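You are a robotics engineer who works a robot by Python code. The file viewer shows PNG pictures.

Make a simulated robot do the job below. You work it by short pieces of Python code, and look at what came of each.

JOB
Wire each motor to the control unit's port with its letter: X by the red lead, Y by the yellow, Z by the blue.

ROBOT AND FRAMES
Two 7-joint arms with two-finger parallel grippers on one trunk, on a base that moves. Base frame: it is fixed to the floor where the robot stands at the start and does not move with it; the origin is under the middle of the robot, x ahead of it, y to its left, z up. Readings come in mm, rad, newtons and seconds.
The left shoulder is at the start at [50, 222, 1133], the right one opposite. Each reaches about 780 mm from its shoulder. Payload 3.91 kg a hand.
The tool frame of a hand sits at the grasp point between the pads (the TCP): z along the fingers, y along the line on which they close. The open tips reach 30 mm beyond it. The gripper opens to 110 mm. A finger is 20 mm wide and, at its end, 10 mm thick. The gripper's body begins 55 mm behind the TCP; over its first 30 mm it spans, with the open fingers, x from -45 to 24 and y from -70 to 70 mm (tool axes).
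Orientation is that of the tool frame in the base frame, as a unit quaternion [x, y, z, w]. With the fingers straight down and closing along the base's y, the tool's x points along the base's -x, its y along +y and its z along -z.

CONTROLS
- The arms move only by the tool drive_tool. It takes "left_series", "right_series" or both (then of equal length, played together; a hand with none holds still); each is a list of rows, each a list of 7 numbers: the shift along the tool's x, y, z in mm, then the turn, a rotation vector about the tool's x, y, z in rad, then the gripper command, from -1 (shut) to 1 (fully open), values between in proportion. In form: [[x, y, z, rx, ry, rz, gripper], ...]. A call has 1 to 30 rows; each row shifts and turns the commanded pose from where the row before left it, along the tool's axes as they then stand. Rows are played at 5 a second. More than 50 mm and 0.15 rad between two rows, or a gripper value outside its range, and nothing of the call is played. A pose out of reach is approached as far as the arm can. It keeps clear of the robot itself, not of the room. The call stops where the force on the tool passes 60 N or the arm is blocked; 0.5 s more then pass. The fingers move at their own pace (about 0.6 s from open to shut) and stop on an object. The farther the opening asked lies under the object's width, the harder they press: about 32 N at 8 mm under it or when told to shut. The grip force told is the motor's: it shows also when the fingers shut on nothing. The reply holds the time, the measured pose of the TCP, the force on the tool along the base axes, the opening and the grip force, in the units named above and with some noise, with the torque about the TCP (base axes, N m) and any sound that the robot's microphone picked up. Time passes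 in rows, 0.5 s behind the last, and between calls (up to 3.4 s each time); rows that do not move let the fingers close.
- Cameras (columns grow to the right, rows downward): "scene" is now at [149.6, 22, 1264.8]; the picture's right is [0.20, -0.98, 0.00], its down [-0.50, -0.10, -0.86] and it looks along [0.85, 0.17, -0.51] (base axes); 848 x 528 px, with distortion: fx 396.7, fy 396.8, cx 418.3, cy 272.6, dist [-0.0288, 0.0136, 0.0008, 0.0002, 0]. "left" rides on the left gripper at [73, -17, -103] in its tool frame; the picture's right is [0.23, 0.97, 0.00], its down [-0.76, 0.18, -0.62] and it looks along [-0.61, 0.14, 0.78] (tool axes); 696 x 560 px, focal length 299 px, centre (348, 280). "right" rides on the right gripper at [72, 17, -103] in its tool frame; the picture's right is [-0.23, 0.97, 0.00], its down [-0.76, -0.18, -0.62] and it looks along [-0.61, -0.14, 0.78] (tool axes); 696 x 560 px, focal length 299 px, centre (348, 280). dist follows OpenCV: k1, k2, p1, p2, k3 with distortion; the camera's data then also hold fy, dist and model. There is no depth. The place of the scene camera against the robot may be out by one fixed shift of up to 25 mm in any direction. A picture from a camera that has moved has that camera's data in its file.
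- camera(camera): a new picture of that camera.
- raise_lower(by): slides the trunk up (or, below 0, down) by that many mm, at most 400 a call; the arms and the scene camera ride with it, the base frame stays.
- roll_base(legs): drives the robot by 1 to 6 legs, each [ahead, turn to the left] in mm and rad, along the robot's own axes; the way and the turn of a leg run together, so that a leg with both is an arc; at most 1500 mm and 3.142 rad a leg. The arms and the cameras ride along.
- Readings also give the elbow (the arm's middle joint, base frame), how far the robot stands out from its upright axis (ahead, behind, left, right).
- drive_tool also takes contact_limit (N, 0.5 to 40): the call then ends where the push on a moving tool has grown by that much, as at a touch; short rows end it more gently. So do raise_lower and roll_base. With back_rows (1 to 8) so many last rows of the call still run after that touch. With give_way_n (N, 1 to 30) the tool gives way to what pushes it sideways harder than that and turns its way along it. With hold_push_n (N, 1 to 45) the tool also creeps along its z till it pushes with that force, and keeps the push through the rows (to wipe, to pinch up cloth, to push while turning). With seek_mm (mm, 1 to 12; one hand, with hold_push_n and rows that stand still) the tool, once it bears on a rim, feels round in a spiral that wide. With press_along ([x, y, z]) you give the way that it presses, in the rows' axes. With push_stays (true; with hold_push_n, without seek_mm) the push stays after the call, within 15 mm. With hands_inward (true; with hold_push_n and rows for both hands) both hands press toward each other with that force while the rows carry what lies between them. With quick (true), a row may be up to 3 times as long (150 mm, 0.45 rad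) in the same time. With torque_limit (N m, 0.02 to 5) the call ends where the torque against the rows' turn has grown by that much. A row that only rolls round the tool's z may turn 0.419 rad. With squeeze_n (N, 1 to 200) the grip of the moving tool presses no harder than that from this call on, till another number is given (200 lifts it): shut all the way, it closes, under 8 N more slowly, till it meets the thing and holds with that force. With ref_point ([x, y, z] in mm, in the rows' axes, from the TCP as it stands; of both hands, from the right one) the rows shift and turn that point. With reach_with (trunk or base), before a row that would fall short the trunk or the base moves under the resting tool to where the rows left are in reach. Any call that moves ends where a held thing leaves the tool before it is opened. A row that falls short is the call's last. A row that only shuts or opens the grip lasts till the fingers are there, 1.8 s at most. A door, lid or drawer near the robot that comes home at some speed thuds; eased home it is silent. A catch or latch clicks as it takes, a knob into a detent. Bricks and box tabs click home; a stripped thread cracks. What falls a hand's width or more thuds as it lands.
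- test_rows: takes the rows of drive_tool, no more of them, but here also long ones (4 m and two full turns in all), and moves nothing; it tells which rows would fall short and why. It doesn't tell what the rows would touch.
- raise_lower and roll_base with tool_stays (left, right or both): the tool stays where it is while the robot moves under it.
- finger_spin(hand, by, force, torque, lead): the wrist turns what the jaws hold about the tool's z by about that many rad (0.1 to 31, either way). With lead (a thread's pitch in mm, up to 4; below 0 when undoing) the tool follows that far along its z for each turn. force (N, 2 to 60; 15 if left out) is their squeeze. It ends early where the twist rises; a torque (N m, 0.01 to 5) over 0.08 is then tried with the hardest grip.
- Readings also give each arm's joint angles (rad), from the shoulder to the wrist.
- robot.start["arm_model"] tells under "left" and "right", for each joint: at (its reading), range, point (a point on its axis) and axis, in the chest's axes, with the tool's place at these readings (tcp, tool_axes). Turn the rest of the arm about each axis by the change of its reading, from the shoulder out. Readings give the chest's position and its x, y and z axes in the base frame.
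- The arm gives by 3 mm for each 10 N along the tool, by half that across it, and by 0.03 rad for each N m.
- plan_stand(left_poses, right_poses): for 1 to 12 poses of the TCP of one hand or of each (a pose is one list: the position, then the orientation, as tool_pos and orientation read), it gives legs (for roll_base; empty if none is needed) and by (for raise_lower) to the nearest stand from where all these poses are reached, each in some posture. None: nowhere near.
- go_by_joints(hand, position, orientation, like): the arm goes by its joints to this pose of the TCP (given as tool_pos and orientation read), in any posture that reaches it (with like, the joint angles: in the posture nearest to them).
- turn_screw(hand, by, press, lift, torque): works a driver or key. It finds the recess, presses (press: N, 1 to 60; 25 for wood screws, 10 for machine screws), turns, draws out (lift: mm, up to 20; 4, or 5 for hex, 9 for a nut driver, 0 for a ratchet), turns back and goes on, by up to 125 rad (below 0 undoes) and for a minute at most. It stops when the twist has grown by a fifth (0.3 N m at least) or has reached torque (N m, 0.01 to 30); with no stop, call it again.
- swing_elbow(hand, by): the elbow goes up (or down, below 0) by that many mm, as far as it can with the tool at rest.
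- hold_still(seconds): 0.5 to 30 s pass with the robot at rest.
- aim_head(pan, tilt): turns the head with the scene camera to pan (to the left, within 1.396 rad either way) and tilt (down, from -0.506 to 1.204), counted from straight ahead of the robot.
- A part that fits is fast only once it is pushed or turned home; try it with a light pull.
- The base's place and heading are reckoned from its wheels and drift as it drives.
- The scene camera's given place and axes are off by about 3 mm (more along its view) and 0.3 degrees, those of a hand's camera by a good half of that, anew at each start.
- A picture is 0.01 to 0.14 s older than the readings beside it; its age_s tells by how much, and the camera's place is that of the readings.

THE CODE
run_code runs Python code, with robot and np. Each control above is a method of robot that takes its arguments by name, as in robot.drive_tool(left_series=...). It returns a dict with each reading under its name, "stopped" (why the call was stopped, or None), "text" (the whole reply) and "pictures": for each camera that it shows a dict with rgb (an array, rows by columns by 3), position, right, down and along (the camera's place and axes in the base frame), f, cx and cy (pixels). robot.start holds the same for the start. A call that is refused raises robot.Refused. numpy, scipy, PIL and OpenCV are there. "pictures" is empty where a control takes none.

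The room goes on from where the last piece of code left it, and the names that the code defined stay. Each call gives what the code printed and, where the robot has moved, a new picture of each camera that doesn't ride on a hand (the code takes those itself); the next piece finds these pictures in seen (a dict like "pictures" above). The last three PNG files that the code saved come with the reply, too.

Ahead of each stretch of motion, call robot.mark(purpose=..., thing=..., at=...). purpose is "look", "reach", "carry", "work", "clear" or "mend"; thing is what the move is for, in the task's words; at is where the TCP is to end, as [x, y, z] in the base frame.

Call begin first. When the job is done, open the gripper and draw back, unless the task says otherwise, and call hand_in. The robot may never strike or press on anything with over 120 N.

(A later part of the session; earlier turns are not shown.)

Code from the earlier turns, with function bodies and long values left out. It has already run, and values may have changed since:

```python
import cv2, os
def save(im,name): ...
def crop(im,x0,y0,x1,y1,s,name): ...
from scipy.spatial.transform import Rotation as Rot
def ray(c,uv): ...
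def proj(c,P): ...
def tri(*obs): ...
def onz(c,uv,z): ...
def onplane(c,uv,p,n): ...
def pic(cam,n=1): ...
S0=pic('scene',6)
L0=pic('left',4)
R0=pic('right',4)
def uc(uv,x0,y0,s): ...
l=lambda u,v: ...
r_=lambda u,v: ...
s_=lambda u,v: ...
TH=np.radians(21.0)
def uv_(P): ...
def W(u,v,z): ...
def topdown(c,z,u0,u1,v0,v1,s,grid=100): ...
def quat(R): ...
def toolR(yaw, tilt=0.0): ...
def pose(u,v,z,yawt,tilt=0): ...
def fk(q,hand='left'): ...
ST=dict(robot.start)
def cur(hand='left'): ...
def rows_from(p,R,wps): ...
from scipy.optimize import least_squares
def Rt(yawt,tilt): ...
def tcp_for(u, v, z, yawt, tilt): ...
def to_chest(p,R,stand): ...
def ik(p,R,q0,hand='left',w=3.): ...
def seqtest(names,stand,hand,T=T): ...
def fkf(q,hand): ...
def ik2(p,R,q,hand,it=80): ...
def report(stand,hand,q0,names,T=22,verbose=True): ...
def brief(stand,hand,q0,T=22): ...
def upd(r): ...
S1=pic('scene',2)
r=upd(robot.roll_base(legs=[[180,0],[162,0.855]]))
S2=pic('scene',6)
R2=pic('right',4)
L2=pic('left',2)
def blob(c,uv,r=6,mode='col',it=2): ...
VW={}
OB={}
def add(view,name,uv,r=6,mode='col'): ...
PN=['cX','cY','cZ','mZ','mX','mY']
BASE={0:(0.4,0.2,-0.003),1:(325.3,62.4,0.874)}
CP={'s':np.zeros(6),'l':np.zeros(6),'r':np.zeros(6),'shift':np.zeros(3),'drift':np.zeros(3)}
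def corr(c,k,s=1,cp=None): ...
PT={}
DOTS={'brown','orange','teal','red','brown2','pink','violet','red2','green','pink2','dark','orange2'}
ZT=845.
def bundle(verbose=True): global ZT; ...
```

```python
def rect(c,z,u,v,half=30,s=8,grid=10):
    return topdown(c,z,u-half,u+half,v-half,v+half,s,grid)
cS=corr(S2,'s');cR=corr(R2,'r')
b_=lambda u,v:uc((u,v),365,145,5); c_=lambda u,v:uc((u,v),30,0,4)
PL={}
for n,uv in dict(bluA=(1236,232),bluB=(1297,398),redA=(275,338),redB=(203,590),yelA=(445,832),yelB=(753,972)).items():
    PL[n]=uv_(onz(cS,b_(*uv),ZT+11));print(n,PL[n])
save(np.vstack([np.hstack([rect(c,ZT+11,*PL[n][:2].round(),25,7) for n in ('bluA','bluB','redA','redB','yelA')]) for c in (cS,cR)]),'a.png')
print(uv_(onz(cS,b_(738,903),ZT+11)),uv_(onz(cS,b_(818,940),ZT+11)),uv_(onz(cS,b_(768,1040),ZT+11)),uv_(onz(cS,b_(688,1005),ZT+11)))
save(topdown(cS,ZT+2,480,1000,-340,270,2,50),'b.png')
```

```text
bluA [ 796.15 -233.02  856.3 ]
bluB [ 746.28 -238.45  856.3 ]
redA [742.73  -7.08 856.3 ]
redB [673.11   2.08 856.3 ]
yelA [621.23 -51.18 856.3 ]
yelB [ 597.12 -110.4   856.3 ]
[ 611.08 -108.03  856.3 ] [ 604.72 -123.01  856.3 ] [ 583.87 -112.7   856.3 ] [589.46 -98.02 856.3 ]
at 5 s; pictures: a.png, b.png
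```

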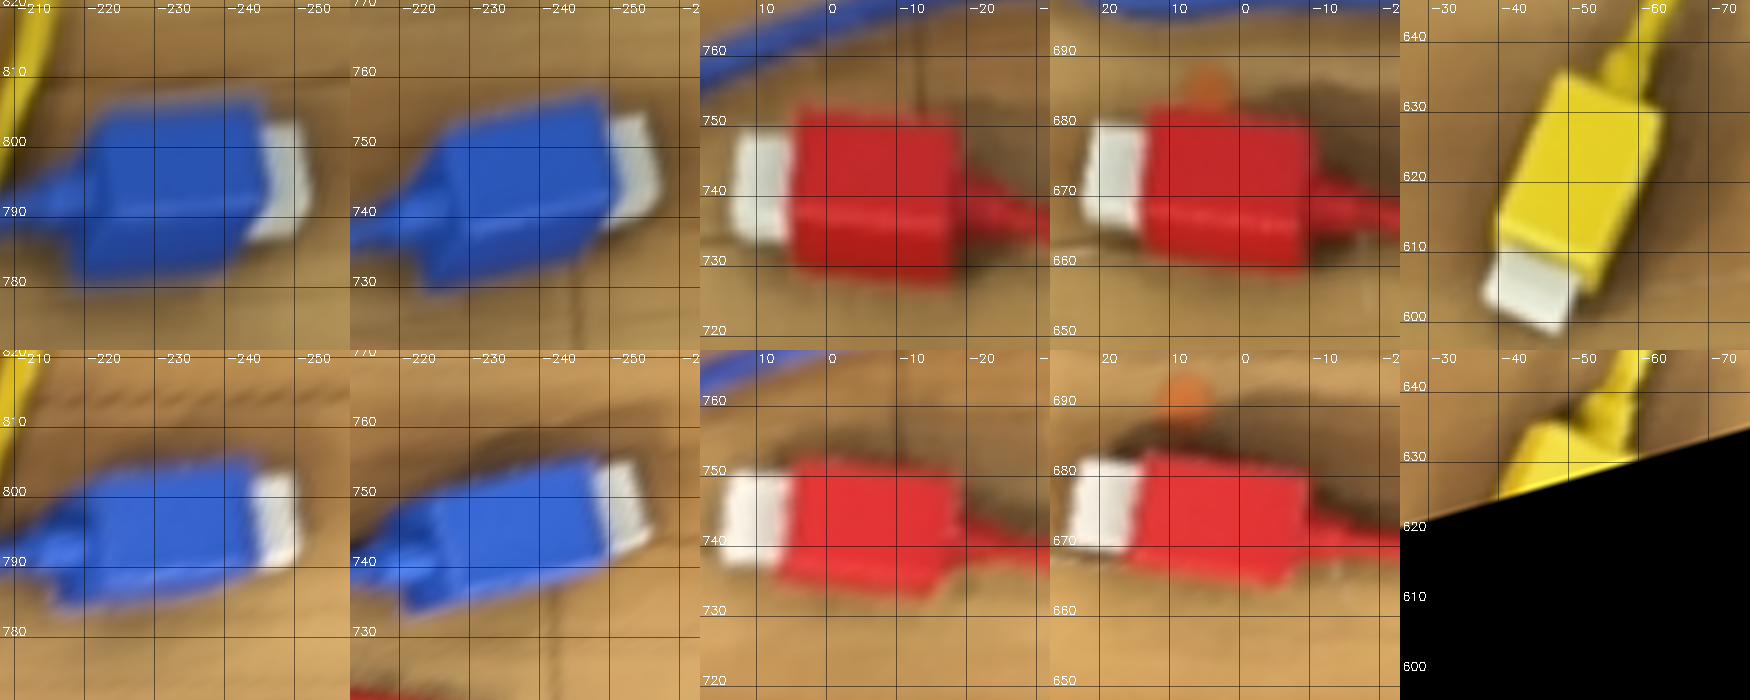

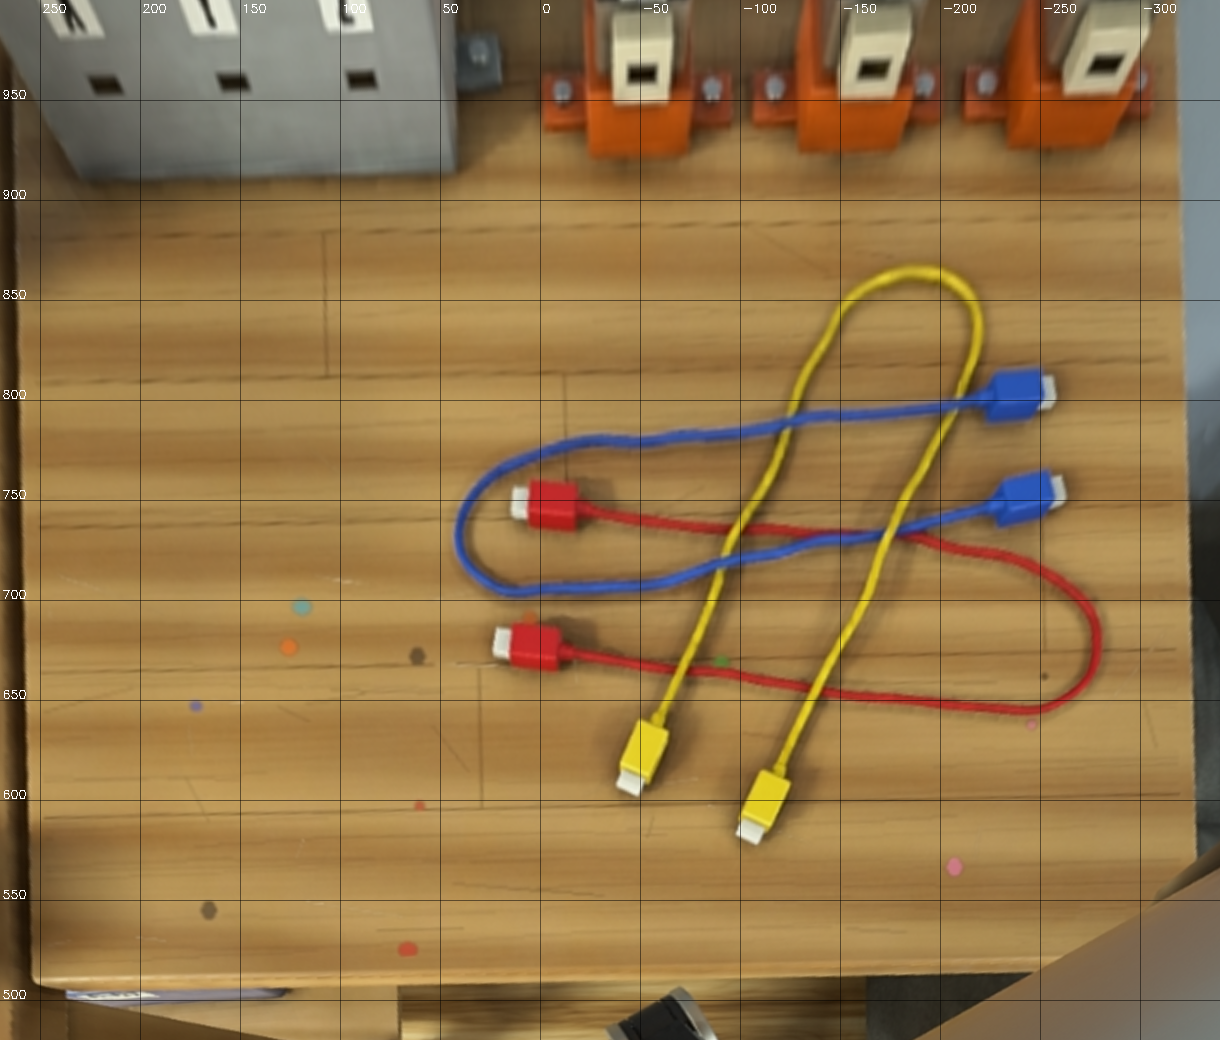

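```python
from scipy.interpolate import CubicSpline, PchipInterpolator
def G(w): return float(np.clip(w/55-1,-1,1))
def state():
    p,R=cur('right'); tip=uv_(p+30*R[:,2])
    yaw=np.degrees(np.arctan2(R[1,1],R[0,1])-np.pi/2-TH)
    ref=LAST.get('yaw',0); yaw=(yaw-ref+180)%360-180+ref
    f=np.array([np.cos(TH+np.radians(yaw)),np.sin(TH+np.radians(yaw)),0])
    tilt=np.degrees(np.arctan2(R[:,2]@f,-R[2,2]))
    return np.r_[tip,yaw,tilt]
LAST={'yaw':29,'w':110}
def plan(wps,vmax=38,wmax=0.135,nmin=2,ease=2.0):
    # wps: [u,v,z,yaw,tilt,width] of the fingertips' middle
    A=np.array([list(state())+[LAST['w']]]+[list(w) for w in wps],float)
    seg=np.maximum(np.linalg.norm(np.diff(A[:,:3],axis=0),axis=1)/vmax,np.radians(np.linalg.norm(np.diff(A[:,3:5],axis=0),axis=1))/wmax)+1e-3
    s=np.r_[0,np.cumsum(seg)]; sp=PchipInterpolator(s,A,axis=0)
    ss=np.linspace(0,s[-1],400);B=sp(ss)
    d=np.maximum(np.linalg.norm(np.diff(B[:,:3],axis=0),axis=1)/vmax,np.radians(np.linalg.norm(np.diff(B[:,3:5],axis=0),axis=1))/wmax)+1e-6
    c=np.r_[0,np.cumsum(d)]
    n=nmin
    while True:
        k=np.arange(n)+.5; w=np.minimum(1,np.minimum(k+.25,n-k+.25)/ease) if ease else np.ones(n)
        if w.sum()>=c[-1]: break
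        n+=1
    return sp(np.interp(np.cumsum(w)/w.sum()*c[-1],c,ss))
def rows_of(B):
    p,R=cur('right')
    return rows_from(p,R,[(*tcp_for(*b[:5]),G(b[5])) for b in B])
def brief_(r):
    F=np.array(r['right_wrist_force'],float)
    print('t',r['clock'],'tip',state(),'F(uvz)',uv_(F),'T',uv_(r['right_torque']),'w',r['right_gripper_width'],'grip',r['right_grip_force'],'\n  q',r['right_joint angles'],'elbow',uv_(r['right_elbow']).round(),'stopped:',r['stopped'])
    known=set(robot.start)|{'pictures'}
    for ln in r['text'].split('\n'):
        if ln.split(':')[0] not in known: print('  >',ln)
def go(wps,test=True,dry=False,vmax=38,wmax=0.135,nmin=2,ease=2.0,**kw):
    B=plan(wps,vmax,wmax,nmin,ease);rows=rows_of(B)
    if test or dry:
        rt=rows if len(rows)<=30 else rows_of(B[(len(B)-1)%2::2])
        t=robot.test_rows(right_series=rt)['text']
        if dry or 'every row' not in t: print(len(rows),'rows:',t); return None
    for i in range(0,len(rows),30):
        r=upd(robot.drive_tool(right_series=rows[i:i+30],**kw))
        b=B[min(i+29,len(B)-1)];LAST['yaw']=b[3];LAST['w']=b[5]
        if r['stopped']: break
    brief_(r);return r
def mark(purpose,thing,w): robot.mark(purpose=purpose,thing=thing,at=[round(float(x),1) for x in tcp_for(*w[:5])[0]])
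print(state())
mark('reach','plug of the blue lead',[797.5,-231,850,-84,15])
r=go([[775,-150,1010,-45,12,60],[797,-222,900,-84,15,38]])
if r:
    R3=pic('right',4);save(R3['rgb'],'r.png')
```

```text
[ 696.44  100.76 1155.7    29.05    0.05]
t 9.3 tip [ 798.3  -221.33  899.32  -83.87   15.02] F(uvz) [-0.59 -0.42  0.3 ] T [-0.03 -0.01 -0.01] w 37.8 grip 0.1 
  q [1.85, 1.328, -1.967, 2.124, -1.679, 1.672, -0.384] elbow [ 693. -432. 1150.] stopped: None
  > right joints allow a turn about the tool's z of: [3.316, -2.618]
at 9 s; pictures: scene, r.png
```

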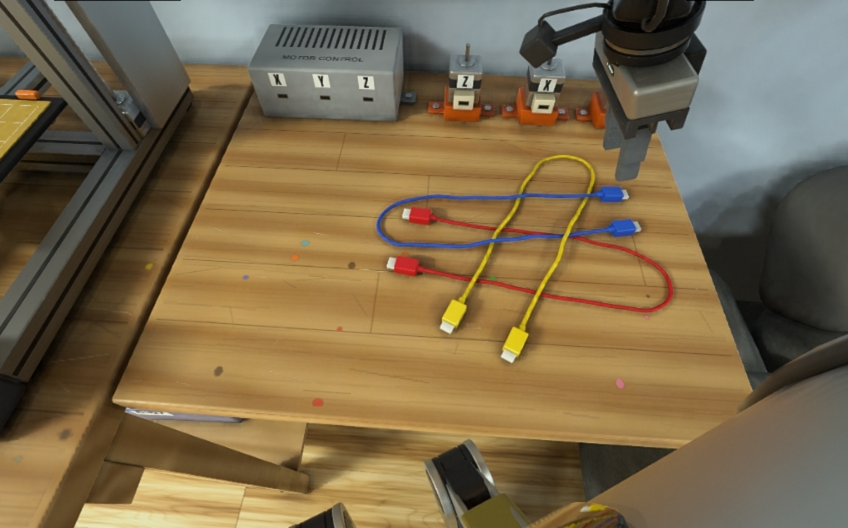

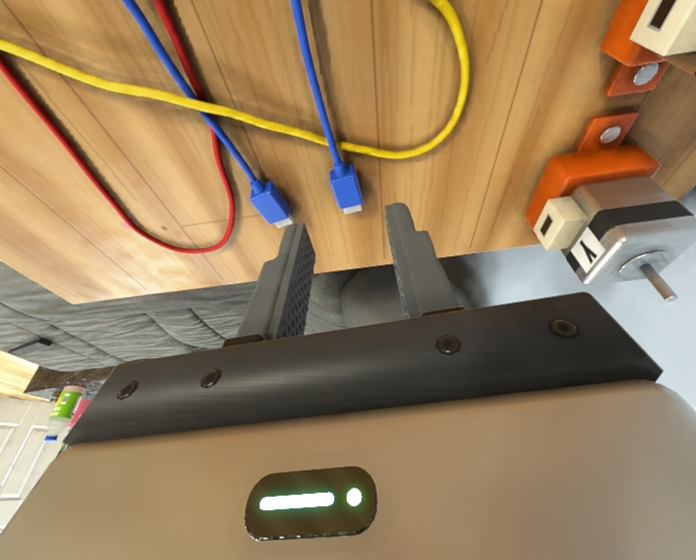

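```python
VW['R3']=(R3,'r',1); P3=cur('right')
add('R3','mY',(546,226),14,'dark'); add('R3','mX',(662,14),0)
del OB[('R3','mX')]
add('S2','dark',b_(1416,749),4); add('S2','pink2',b_(1410,853),4)
for n in('dark','pink2'):
    print(n,proj(corr(R3,'r'),onz(cS,OB[('S2',n)],ZT)))
print(proj(corr(R3,'r'),PT['pink']),proj(corr(R3,'r'),PT['mY']),OB[('R3','mY')],proj(corr(R3,'r'),PT['mX']))
def overlay(c,segs,x0,y0,x1,y1,s,name=None):
    im=cv2.resize(c['rgb'][y0:y1,x0:x1],None,fx=s,fy=s,interpolation=cv2.INTER_CUBIC)
    for a,b,col in segs:
        pa,pb=[((proj(c,P)-[x0,y0]+.5)*s-.5) for P in (a,b)]
        cv2.line(im,tuple((pa*16).astype(int).tolist()),tuple((pb*16).astype(int).tolist()),col,1,cv2.LINE_AA,4)
    if name: save(im,name)
    return im
def boxsegs(o,R,lo,hi,col):
    import itertools
    C={k:o+R@np.array([(lo,hi)[k[i]][i] for i in range(3)],float) for k in itertools.product((0,1),repeat=3)}
    return [(C[a],C[b],col) for a in C for b in C if a<b and sum(x!=y for x,y in zip(a,b))==1]
def fingersegs(p,R,w): return boxsegs(p,R,(-10,w/2,10),(10,w/2+10,30),(0,255,0))+boxsegs(p,R,(-10,-w/2-10,10),(10,-w/2,30),(0,255,0))
overlay(corr(R3,'r'),fingersegs(*P3,37.8),230,140,450,300,7,'a.png')
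crop(R3['rgb'],500,0,696,310,4,'b.png')
crop(R3['rgb'],0,140,260,320,5,'c.png')
```

```text
dark [166.92 232.26]
pink2 [128.44 230.09]
[-23.66 199.15] [545.27 230.68] [545.81 225.01] [667.32   9.27]
at 9 s; pictures: a.png, b.png, c.png
```

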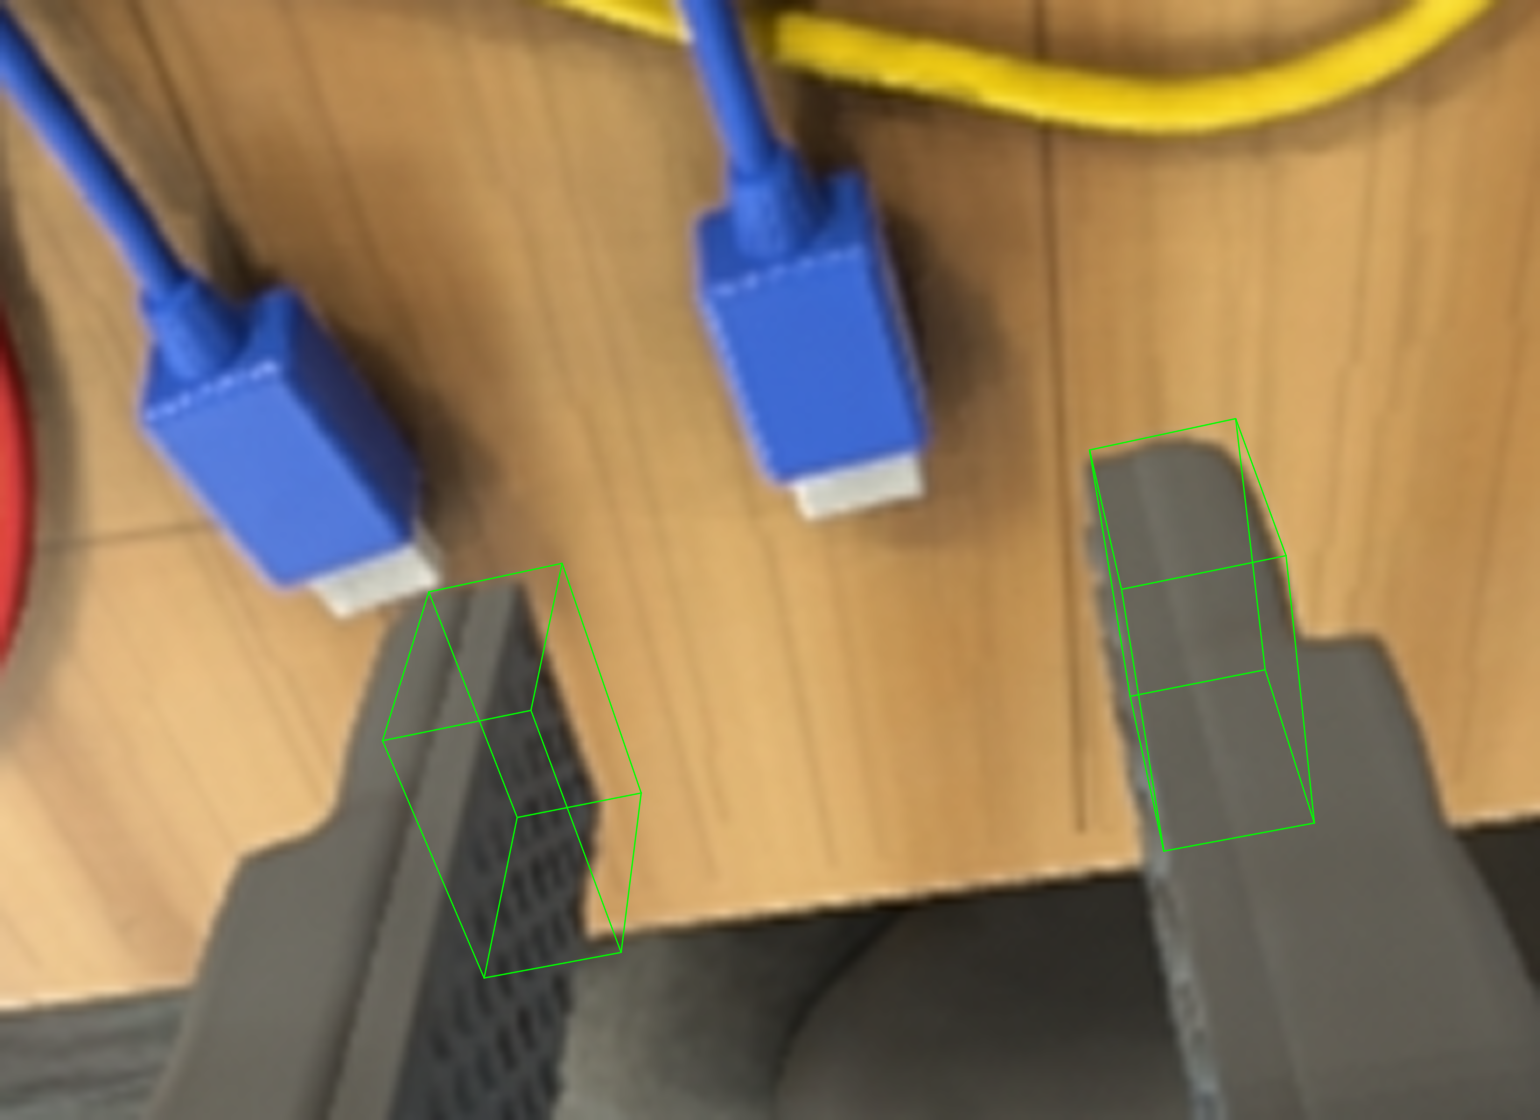

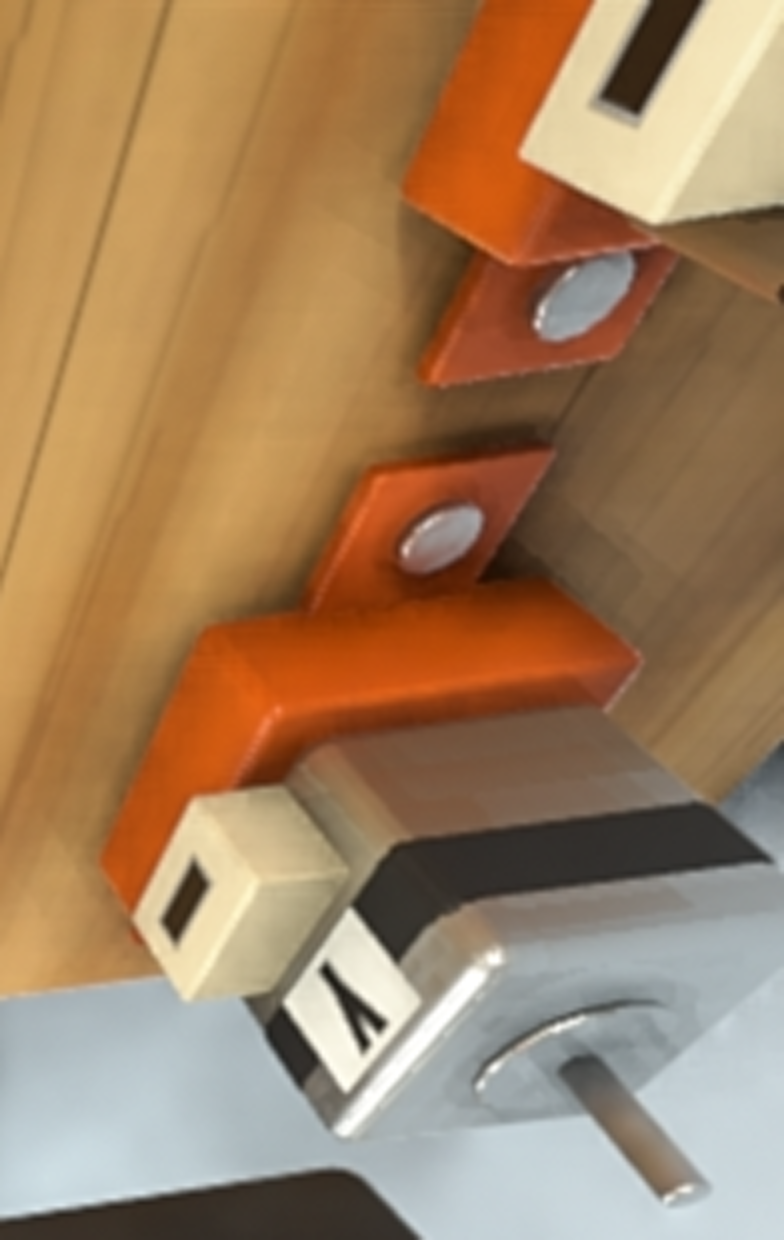

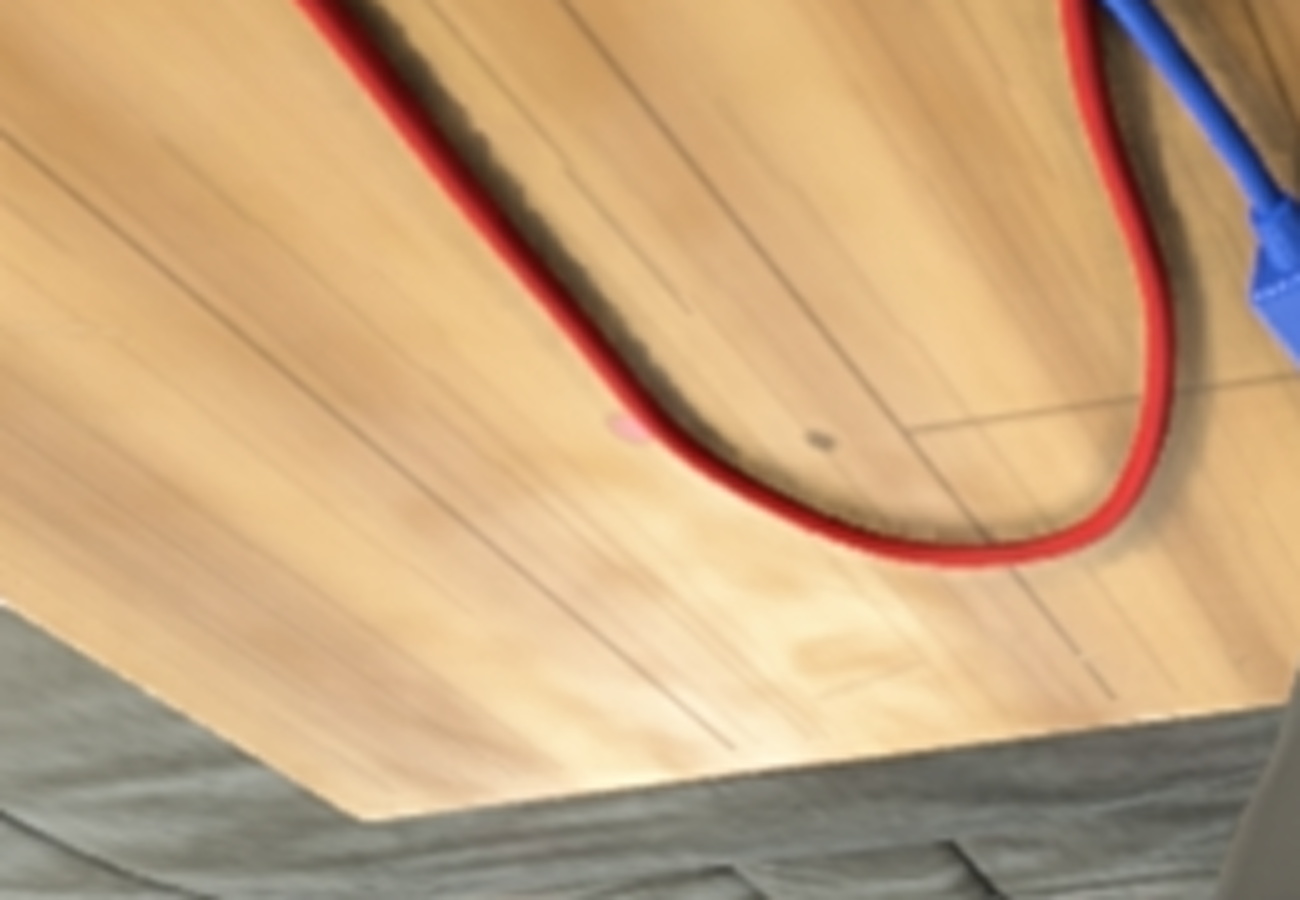

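```python
a3=lambda u,v:uc((u,v),230,140,7); b3=lambda u,v:uc((u,v),500,0,4); a2=lambda u,v:uc((u,v),240,15,4)
add('R3','dark',uc((820,440),0,140,5),5)
add('R3','joint',uc((911,431),0,140,5),0); add('S2','joint',b_(1405,694),0); DOTS.add('joint')
add('R3','sYl',b3(442,537),0); add('R3','sXr',b3(585,295),0); add('S2','sYl',a2(1374,383),0); add('S2','sXr',a2(1286,380),0); add('R2','sYl',c_(339,887),0)
add('R3','shY',b3(686,1192),0); add('S2','shY',a2(1598,140),0); add('R2','shY',c_(63,982),0)
add('R3','mY',b3(186,902),0)
# finger corners in tool frame: (view, x, side, width, pixel)
FO=[('R3',10,1,37.8,a3(1088,462)),('R3',10,-1,37.8,a3(520,582)),('R3',-10,-1,37.8,a3(597,795)),('R2',10,-1,110,c_(824,950)),('R2',-10,-1,110,c_(886,1070)),('R2',10,1,110,r_(376,78)),('R2',-10,1,110,r_(377,222))]
TP={'R3':P3,'R2':(np.array([614.1,343.6,1185.7]),Rot.from_quat([-0.423,0.906,0.001,0.0]).as_matrix())}
CP['fd']=np.array([1.7]); VN={}
def corrv(v,cp=None,vn=None):
    c=corr(*VW[v],cp); e=(vn or VN).get(v)
    if e is not None:
        R=Rot.from_rotvec(e[3:]).as_matrix(); c['position']=c['position']+e[:3]
        for k in('right','down','along'): c[k]=R@c[k]
    return c
CAMT=None
def cam_tool(cp=None):
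    p,R=P3; c=dict(R3); c['position']=R.T@(R3['position']-p)
    for k in('right','down','along'): c[k]=R.T@R3[k]
    return corr(c,'r',1,cp)
print({k:v for k,v in cam_tool().items() if k!='rgb'})
def bundle(verbose=True):
    global ZT
    names=sorted({n for v,n in OB}); vs=list(VW)
    for n in names:
        if n not in PT:
            ob=[(corr(*VW[v]),OB[(v,m)]) for v,m in OB if m==n]
            PT[n]=onz(*ob[0],ZT) if n in DOTS else tri(*ob)[0]
    nv=6*len(vs)
    x0=np.r_[CP['s'],CP['l'],CP['r'],CP['shift'],CP['drift'],ZT,CP['fd'],np.concatenate([VN.get(v,np.zeros(6)) for v in vs]),np.concatenate([PT[n] for n in names])]
    keys=list(OB)
    def un(x): return {'s':x[:6],'l':x[6:12],'r':x[12:18],'shift':x[18:21],'drift':x[21:24],'fd':x[25:26]},x[24],dict(zip(vs,x[26:26+nv].reshape(-1,6))),dict(zip(names,x[26+nv:].reshape(-1,3)))
    def f(x):
        cp,zt,vn,pt=un(x);cams={v:corrv(v,cp,vn) for v in VW};ct=cam_tool(cp)
        e=[(proj(cams[v],pt[n])-OB[(v,n)])/0.5 for v,n in keys]
        e+=[(proj(ct,[xx,sd*(w/2+cp['fd'][0]),30])-px)/0.9 for v,xx,sd,w,px in FO]
        pr=[cp['s']/np.r_[2,2,3,[.004]*3],cp['l']/np.r_[1.2,1.2,2,[.0025]*3],cp['r']/np.r_[1.2,1.2,2,[.0025]*3],cp['shift']/12,cp['drift']/np.array([6,6,.015]),[(pt[n][2]-zt)/.3 for n in names if n in DOTS]]
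        pr+=[vn[v]/np.r_[[.3]*3,[.0012]*3] for v in vs]
        return np.concatenate(e+pr)
    s=least_squares(f,x0,x_scale='jac',loss='soft_l1',f_scale=2,max_nfev=25)
    cp,ZT,vn,pt=un(s.x);CP.update(cp);PT.update(pt);VN.update(vn)
    if verbose:
        sd=np.sqrt(np.diag(np.linalg.inv(s.jac.T@s.jac)))
        print('ZT',round(ZT,2),'+-',sd[24].round(2),{k:(v*np.r_[1,1,1,1e3,1e3,1e3] if len(v)==6 else v) for k,v in CP.items()})
        for i,n in enumerate(names):
            if n in PN: print(n,uv_(PT[n]),sd[26+nv+3*i:29+nv+3*i])
        cams={v:corrv(v) for v in VW}
        res={(v,n):(proj(cams[v],PT[n])-OB[(v,n)]) for v,n in keys}
        print('rms',np.sqrt(np.mean([e@e for e in res.values()])).round(2),{k:e for k,e in res.items() if np.linalg.norm(e)>1.2})
        print('fingers',[proj(cam_tool(),[xx,sd*(w/2+cp['fd'][0]),30])-px for v,xx,sd,w,px in FO])
bundle()
```

```text
{'position': array([  73.54,   15.29, -104.94]), 'right': array([-0.23,  0.97, -0.  ]), 'down': array([-0.76, -0.18, -0.62]), 'along': array([-0.61, -0.14,  0.78]), 'f': 299.3, 'cx': 348.0, 'cy': 280.0, 'age_s': 0.026}
ZT 841.4 +- 1.04 {'s': array([-0.22, -0.88,  2.55, -6.15, -0.12,  0.86]), 'l': array([ 0.87,  0.06,  1.25, -1.38,  2.2 ,  0.77]), 'r': array([ 1.62, -1.26,  0.64, -2.75,  0.62, -3.02]), 'shift': array([  5.15,  -0.3 , -11.02]), 'drift': array([ 3.12, -4.39,  0.02]), 'fd': array([1.51])}
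cX [910.94 195.12 877.22] [1.82 1.67 1.92]
cY [910.95 136.64 877.8 ] [1.45 0.96 1.45]
cZ [912.57  78.76 877.49] [1.56 0.84 1.52]
mX [ 916.97 -153.02  877.73] [1.74 0.74 1.52]
mY [ 919.39 -258.07  877.4 ] [1.41 0.93 1.37]
mZ [915.14 -48.12 877.64] [1.68 0.75 1.52]
rms 0.36 {('R0', 'orange'): array([ 0.22, -1.27])}
fingers [array([ 0.52, -0.92]), array([-0.52, -0.62]), array([0.3 , 1.89]), array([ 0.15, -0.69]), array([1.11, 0.17]), array([ 0.31, -1.12]), array([-0.41,  0.99])]
at 9 s; pictures: none, as the robot has not moved
```

```python
DIM=np.array([23,16,10.5,8.5,12,5.])  # L,W,H,tip length,tip width,tip height
def plugR(yaw,pitch=0,roll=0): return Rot.from_euler('ZYX',[TH+np.radians(yaw),-np.radians(pitch),np.radians(roll)]).as_matrix()
def corner(k,D=None):
    L,Wd,H,TL,TW,THh=DIM if D is None else D
    sy={'l':1,'r':-1}[k[1]];sz={'t':1,'b':-1}[k[2]]
    return {'R':np.array([-L/2,sy*Wd/2,sz*H/2]),'F':np.array([L/2,sy*Wd/2,sz*H/2]),'T':np.array([L/2+TL,sy*TW/2,sz*THh/2]),'B':np.array([L/2,sy*TW/2,sz*THh/2])}[k[0]]
def plugsegs(o,R):
    L,Wd,H,TL,TW,THh=DIM
    return boxsegs(o,R,(-L/2,-Wd/2,-H/2),(L/2,Wd/2,H/2),(0,255,0))+boxsegs(o,R,(L/2,-TW/2,-THh/2),(L/2+TL,TW/2,THh/2),(255,0,255))
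obsA=dict(Rrt=a3(706,295),Rlt=a3(865,250),Rrb=a3(696,216),Rlb=a3(858,170),Frt=a3(770,486),Flt=a3(931,445),Trt=a3(808,521),Tlt=a3(924,494))
obsB=dict(Rrt=a3(141,416),Rlt=a3(275,365),Rlb=a3(290,286),Frt=a3(280,590),Flt=a3(412,542),Trt=a3(341,619),Tlt=a3(440,583))
c3=corrv('R3')
def f(x):
    D=np.r_[x[6:11],5];e=[]
    for ob,(u,v,y) in ((obsA,x[:3]),(obsB,x[3:6])):
        for k,px in ob.items(): e.append(proj(c3,W(u,v,ZT+D[2]/2)+plugR(y)@corner(k,D))-px)
    return np.concatenate(e)
s=least_squares(f,[798,-232,-84,748,-238,-78,23,16,10.5,8.5,12]);print(s.x,np.abs(s.fun).max())
DIM[:5]=s.x[6:11]
sg=plugsegs(W(*s.x[:2],ZT+DIM[2]/2),plugR(s.x[2]))+plugsegs(W(*s.x[3:5],ZT+DIM[2]/2),plugR(s.x[5]))
overlay(c3,sg,230,140,400,250,8,'a.png');overlay(corrv('S2'),sg,590,175,660,245,12,'b.png');overlay(corrv('R2'),sg,35,50,115,135,10,'c.png')
BA=s.x[:3];BB=s.x[3:6]
```

```text
[ 798.25 -233.33  -81.4   747.32 -237.75  -74.75   22.27   14.7    11.39    8.08   11.58] 0.8762385320937369
at 9 s; pictures: a.png, b.png, c.png
```

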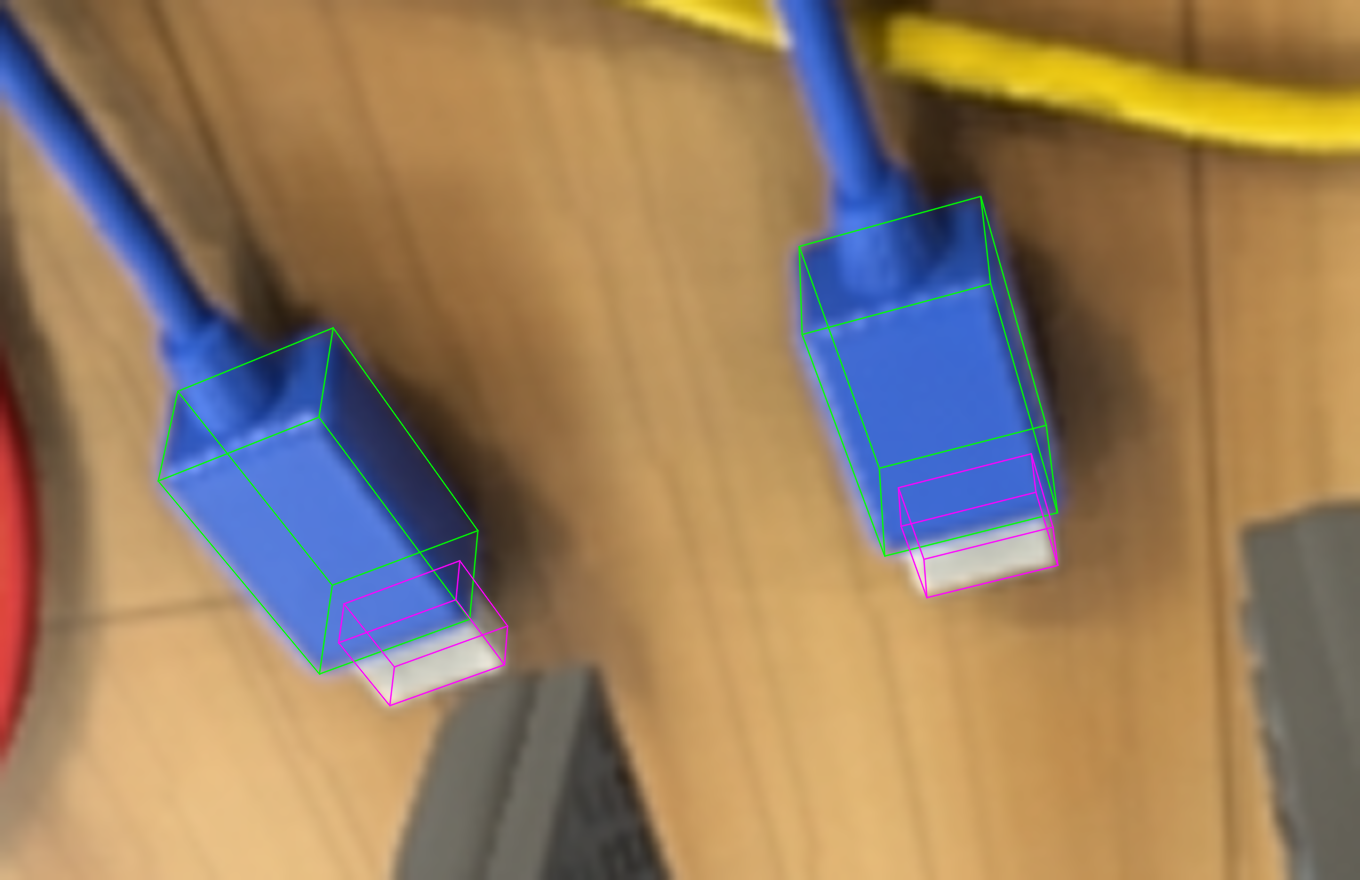

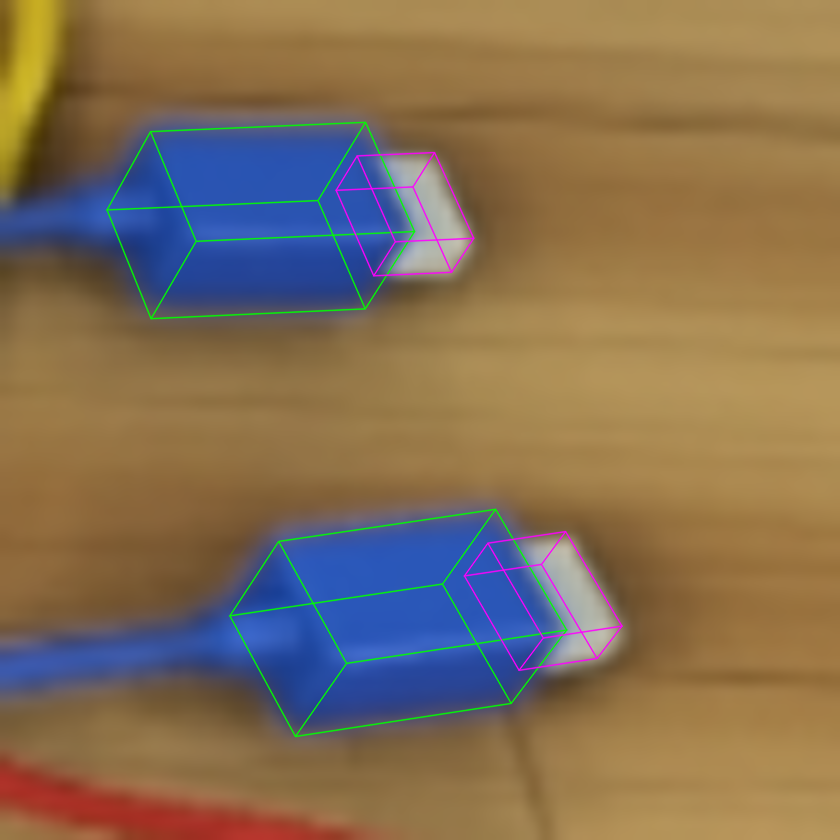

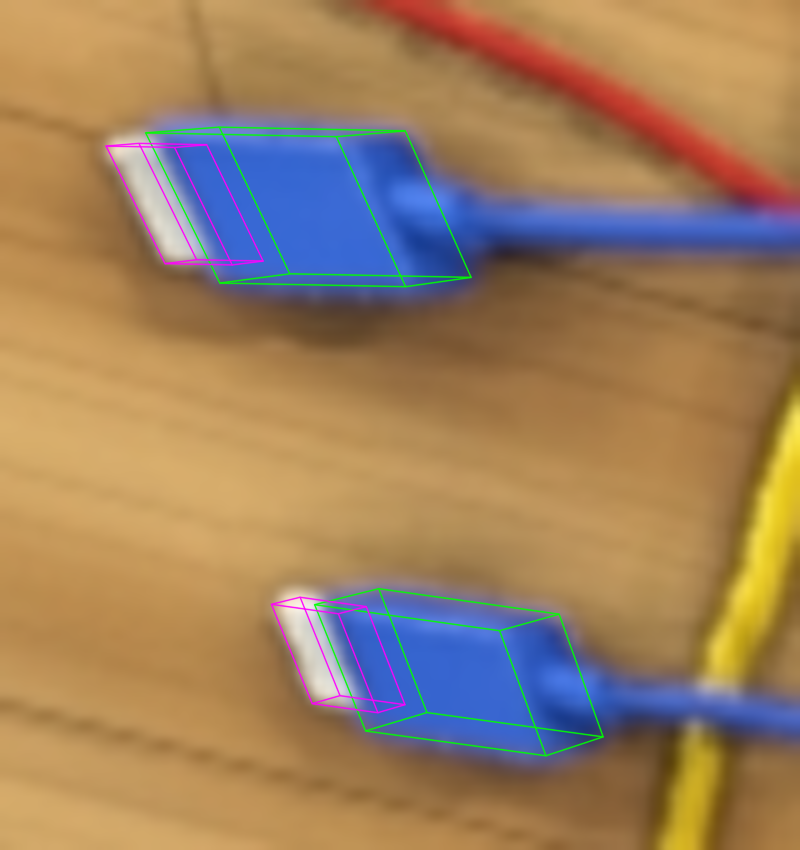

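```python
DIM[:]=[22.2,15,11.4,8,11.8,4.6]
TILT=15
def grasp_of(P,back=2.5,clear=1.5,tilt=None):
    tilt=tilt or TILT
    u,v,y=P[:3];a=np.radians(y)
    return np.array([u-back*np.cos(a),v-back*np.sin(a),ZT+clear+10*np.sin(np.radians(tilt)),y,tilt])
def foot(c,g,w,name,half=50,s=8):
    u0,v0=round(g[0]),round(g[1]);im=topdown(c,ZT+3,u0-half,u0+half,v0-half,v0+half,s,10)
    p,R=tcp_for(*g[:5])
    for sd in(1,-1):
        P=[uv_(p+R@[x,sd*y,30]) for x,y in((10,w/2),(10,w/2+11),(-10,w/2+11),(-10,w/2))]
        cv2.polylines(im,[np.array([[(v0+half-q[1])*s,(u0+half-q[0])*s] for q in P]).astype(np.int32)],True,(0,255,0),1)
    save(im,name)
g=grasp_of(BA);print(g);foot(c3,g,26,'a.png')
```

```text
[ 797.88 -230.86  845.49  -81.4    15.  ]
at 9 s; pictures: a.png
```

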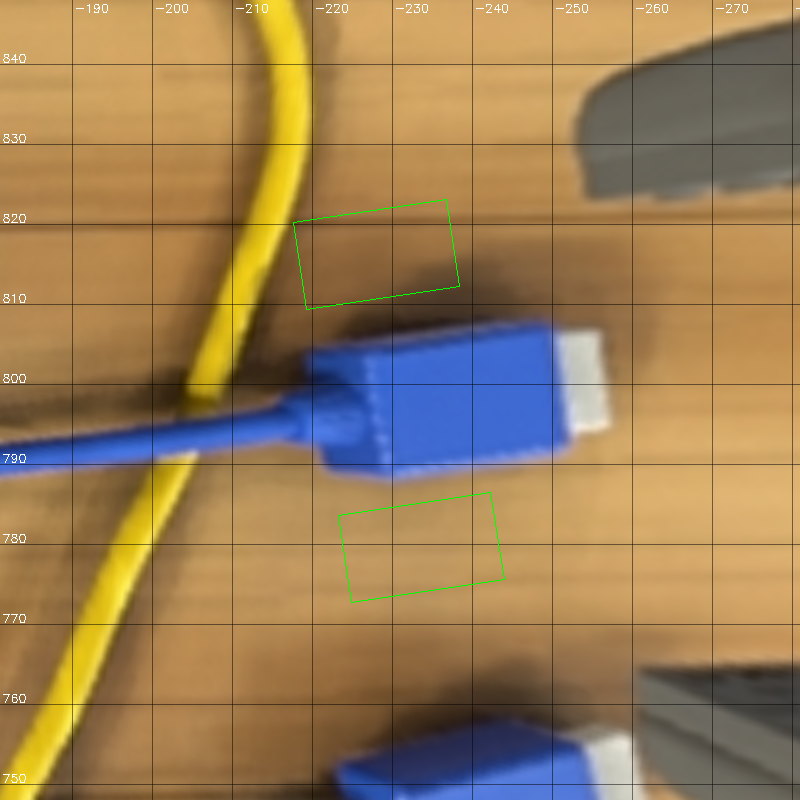

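```python
g=grasp_of(BA,2.0)
mark('reach','plug of the blue lead',g)
r=go([[g[0],g[1]+1,g[2]+18,g[3],g[4],27],[*g,26]],vmax=12,contact_limit=6)
print(g)
R4=pic('right',2)
overlay(corr(R4,'r'),plugsegs(W(*BA[:2],ZT+DIM[2]/2),plugR(BA[2])),260,150,440,300,6,'a.png');
```

```text
t 11.9 tip [ 798.18 -231.18  845.73  -81.68   15.03] F(uvz) [1.28 0.26 0.1 ] T [-0.01 -0.02  0.01] w 27.0 grip 0.1 
  q [1.726, 1.34, -2.026, 2.107, -1.808, 1.532, -0.415] elbow [ 694. -434. 1141.] stopped: None
  > right joints allow a turn about the tool's z of: [3.316, -2.618]
[ 797.96 -231.36  845.49  -81.4    15.  ]
at 12 s; pictures: scene, a.png
```

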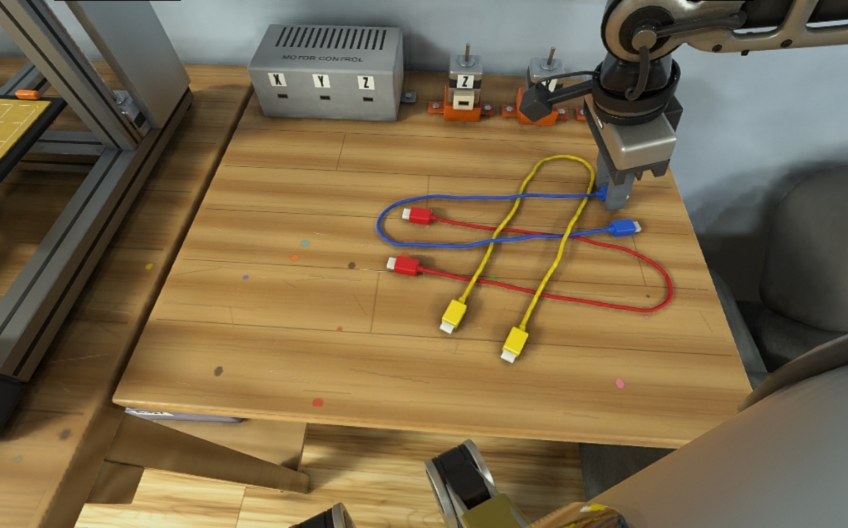

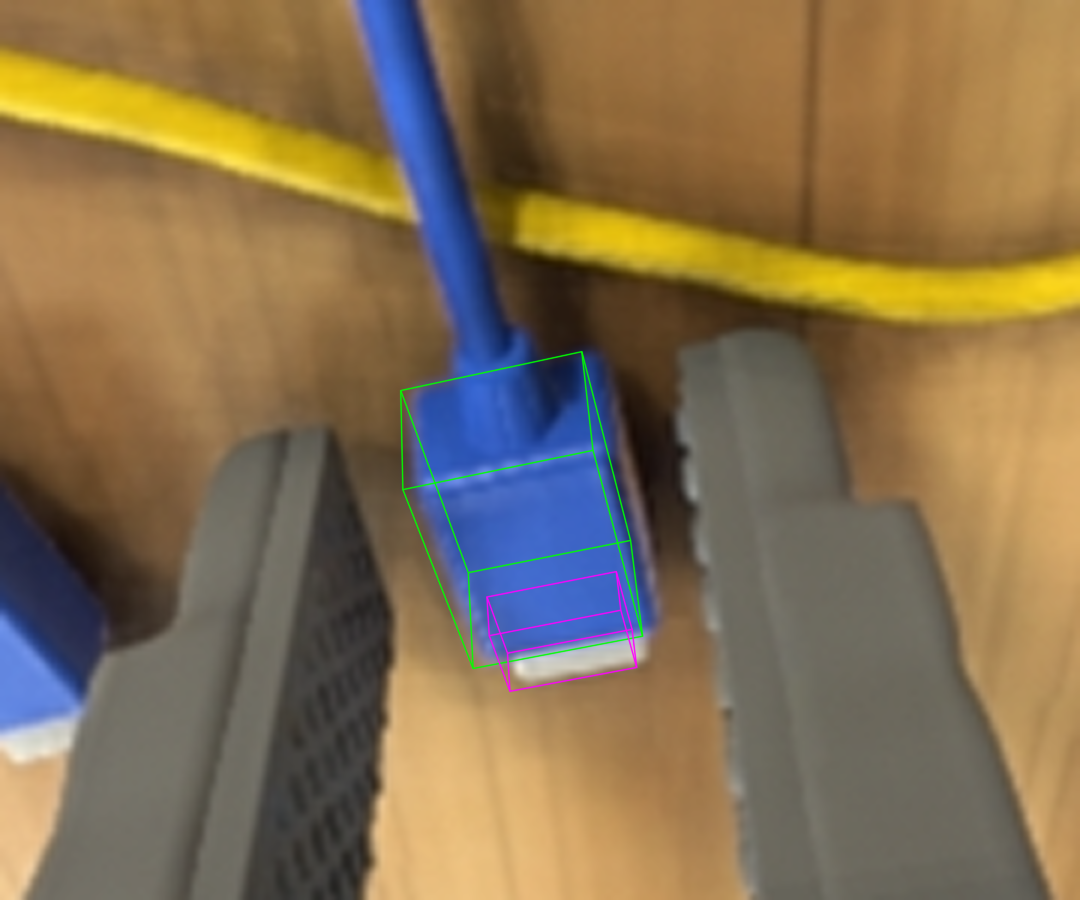

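```python
def grip(w,n=1,**kw):
    r=upd(robot.drive_tool(right_series=[[0,0,0,0,0,0,G(w)]]*n,**kw));LAST['w']=w;brief_(r);return r
r=grip(0,2)
R5=pic('right',4);P5=cur('right')
overlay(corr(R5,'r'),plugsegs(W(*BA[:2],ZT+DIM[2]/2),plugR(BA[2])),290,180,410,290,9,'a.png');
```

```text
t 12.9 tip [ 798.08 -231.06  845.84  -81.57   15.14] F(uvz) [-0.45 -0.04  0.3 ] T [-0.02  0.01 -0.01] w 14.7 grip 32.1 
  q [1.726, 1.34, -2.025, 2.108, -1.808, 1.532, -0.414] elbow [ 694. -434. 1141.] stopped: None
  > left_mean force: [0.13, -0.09, -0.04]
  > right_mean force: [0.07, -0.02, -0.03]
  > right joints allow a turn about the tool's z of: [3.316, -2.618]
at 13 s; pictures: scene, a.png
```

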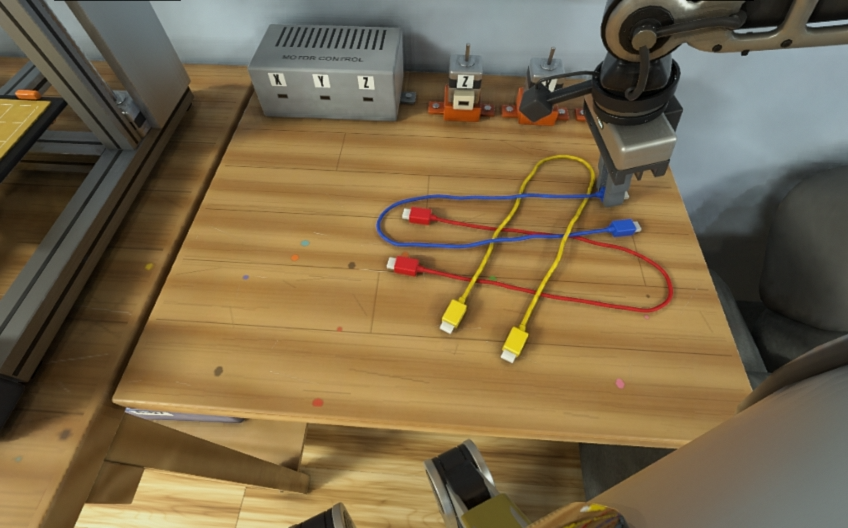

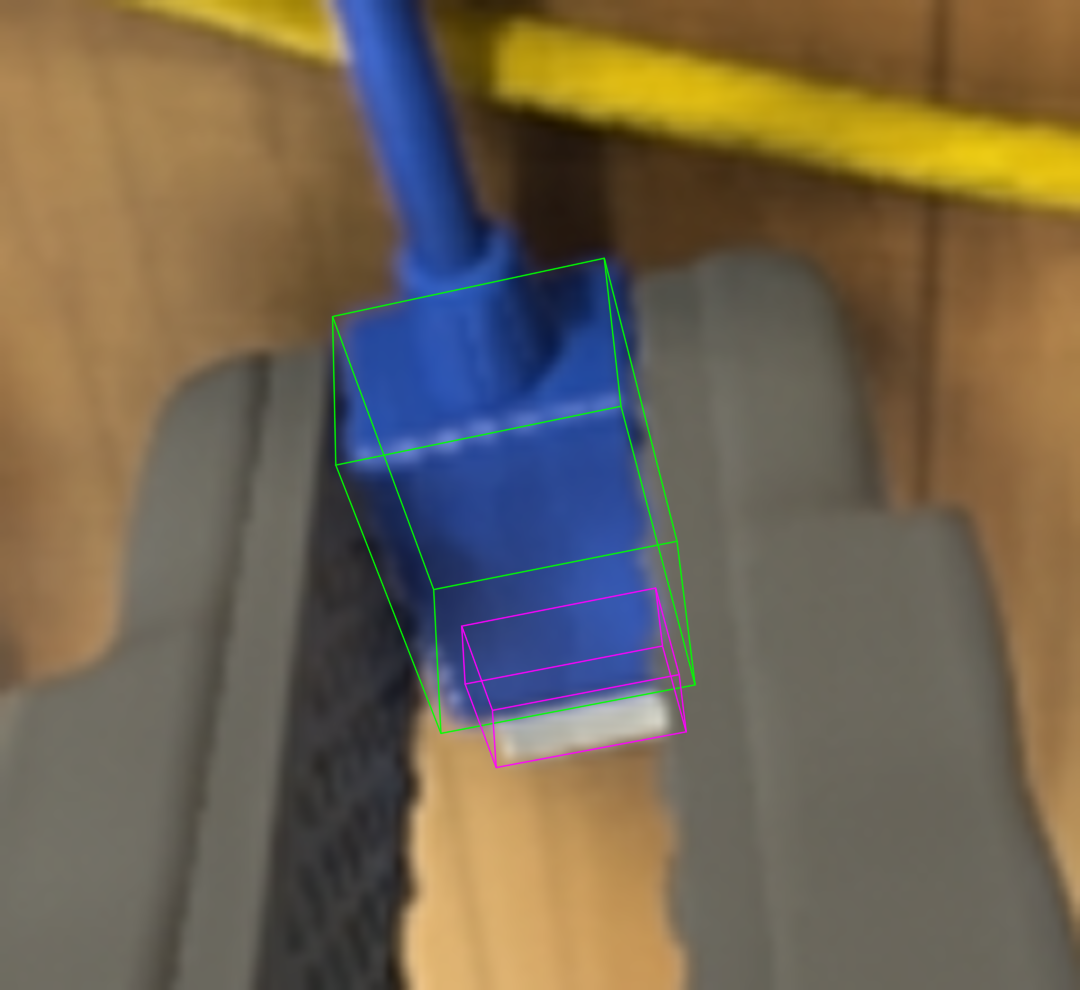

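```python
YP=1.1
NP=np.array([np.cos(np.radians(YP)),np.sin(np.radians(YP)),0])
def pre(port,gap,back=2.0,dz=1.4,tilt=None):
    q=uv_(PT[port])-NP*(gap+DIM[3]+DIM[0]/2+back); q[2]-=dz
    return np.r_[q,YP,tilt or TILT]
w=pre('cZ',12);print(w)
mark('carry',"blue lead's plug to the control unit's port Z",pre('cZ',-8))
r=go([[802,-218,888,-72,15,0],[825,-90,945,-32,15,0],[848,52,905,-2,15,0],[*w,0]],vmax=32)
if r:
    R6=pic('right',4);P6=cur('right');save(R6['rgb'],'r.png');crop(R6['rgb'],290,180,430,320,8,'a.png')
```

```text
[879.47  78.12 876.09   1.1   15.  ]
t 16.4 tip [879.77  77.12 876.55   1.4   15.2 ] F(uvz) [-0.07 -0.19  0.2 ] T [-0.02  0.02 -0.01] w 14.7 grip 31.8 
  q [1.679, 0.485, -1.881, 1.484, -1.723, 1.293, -1.614] elbow [ 776. -204. 1158.] stopped: None
  > right joints allow a turn about the tool's z of: [4.712, -1.396]
at 17 s; pictures: scene, r.png, a.png
```

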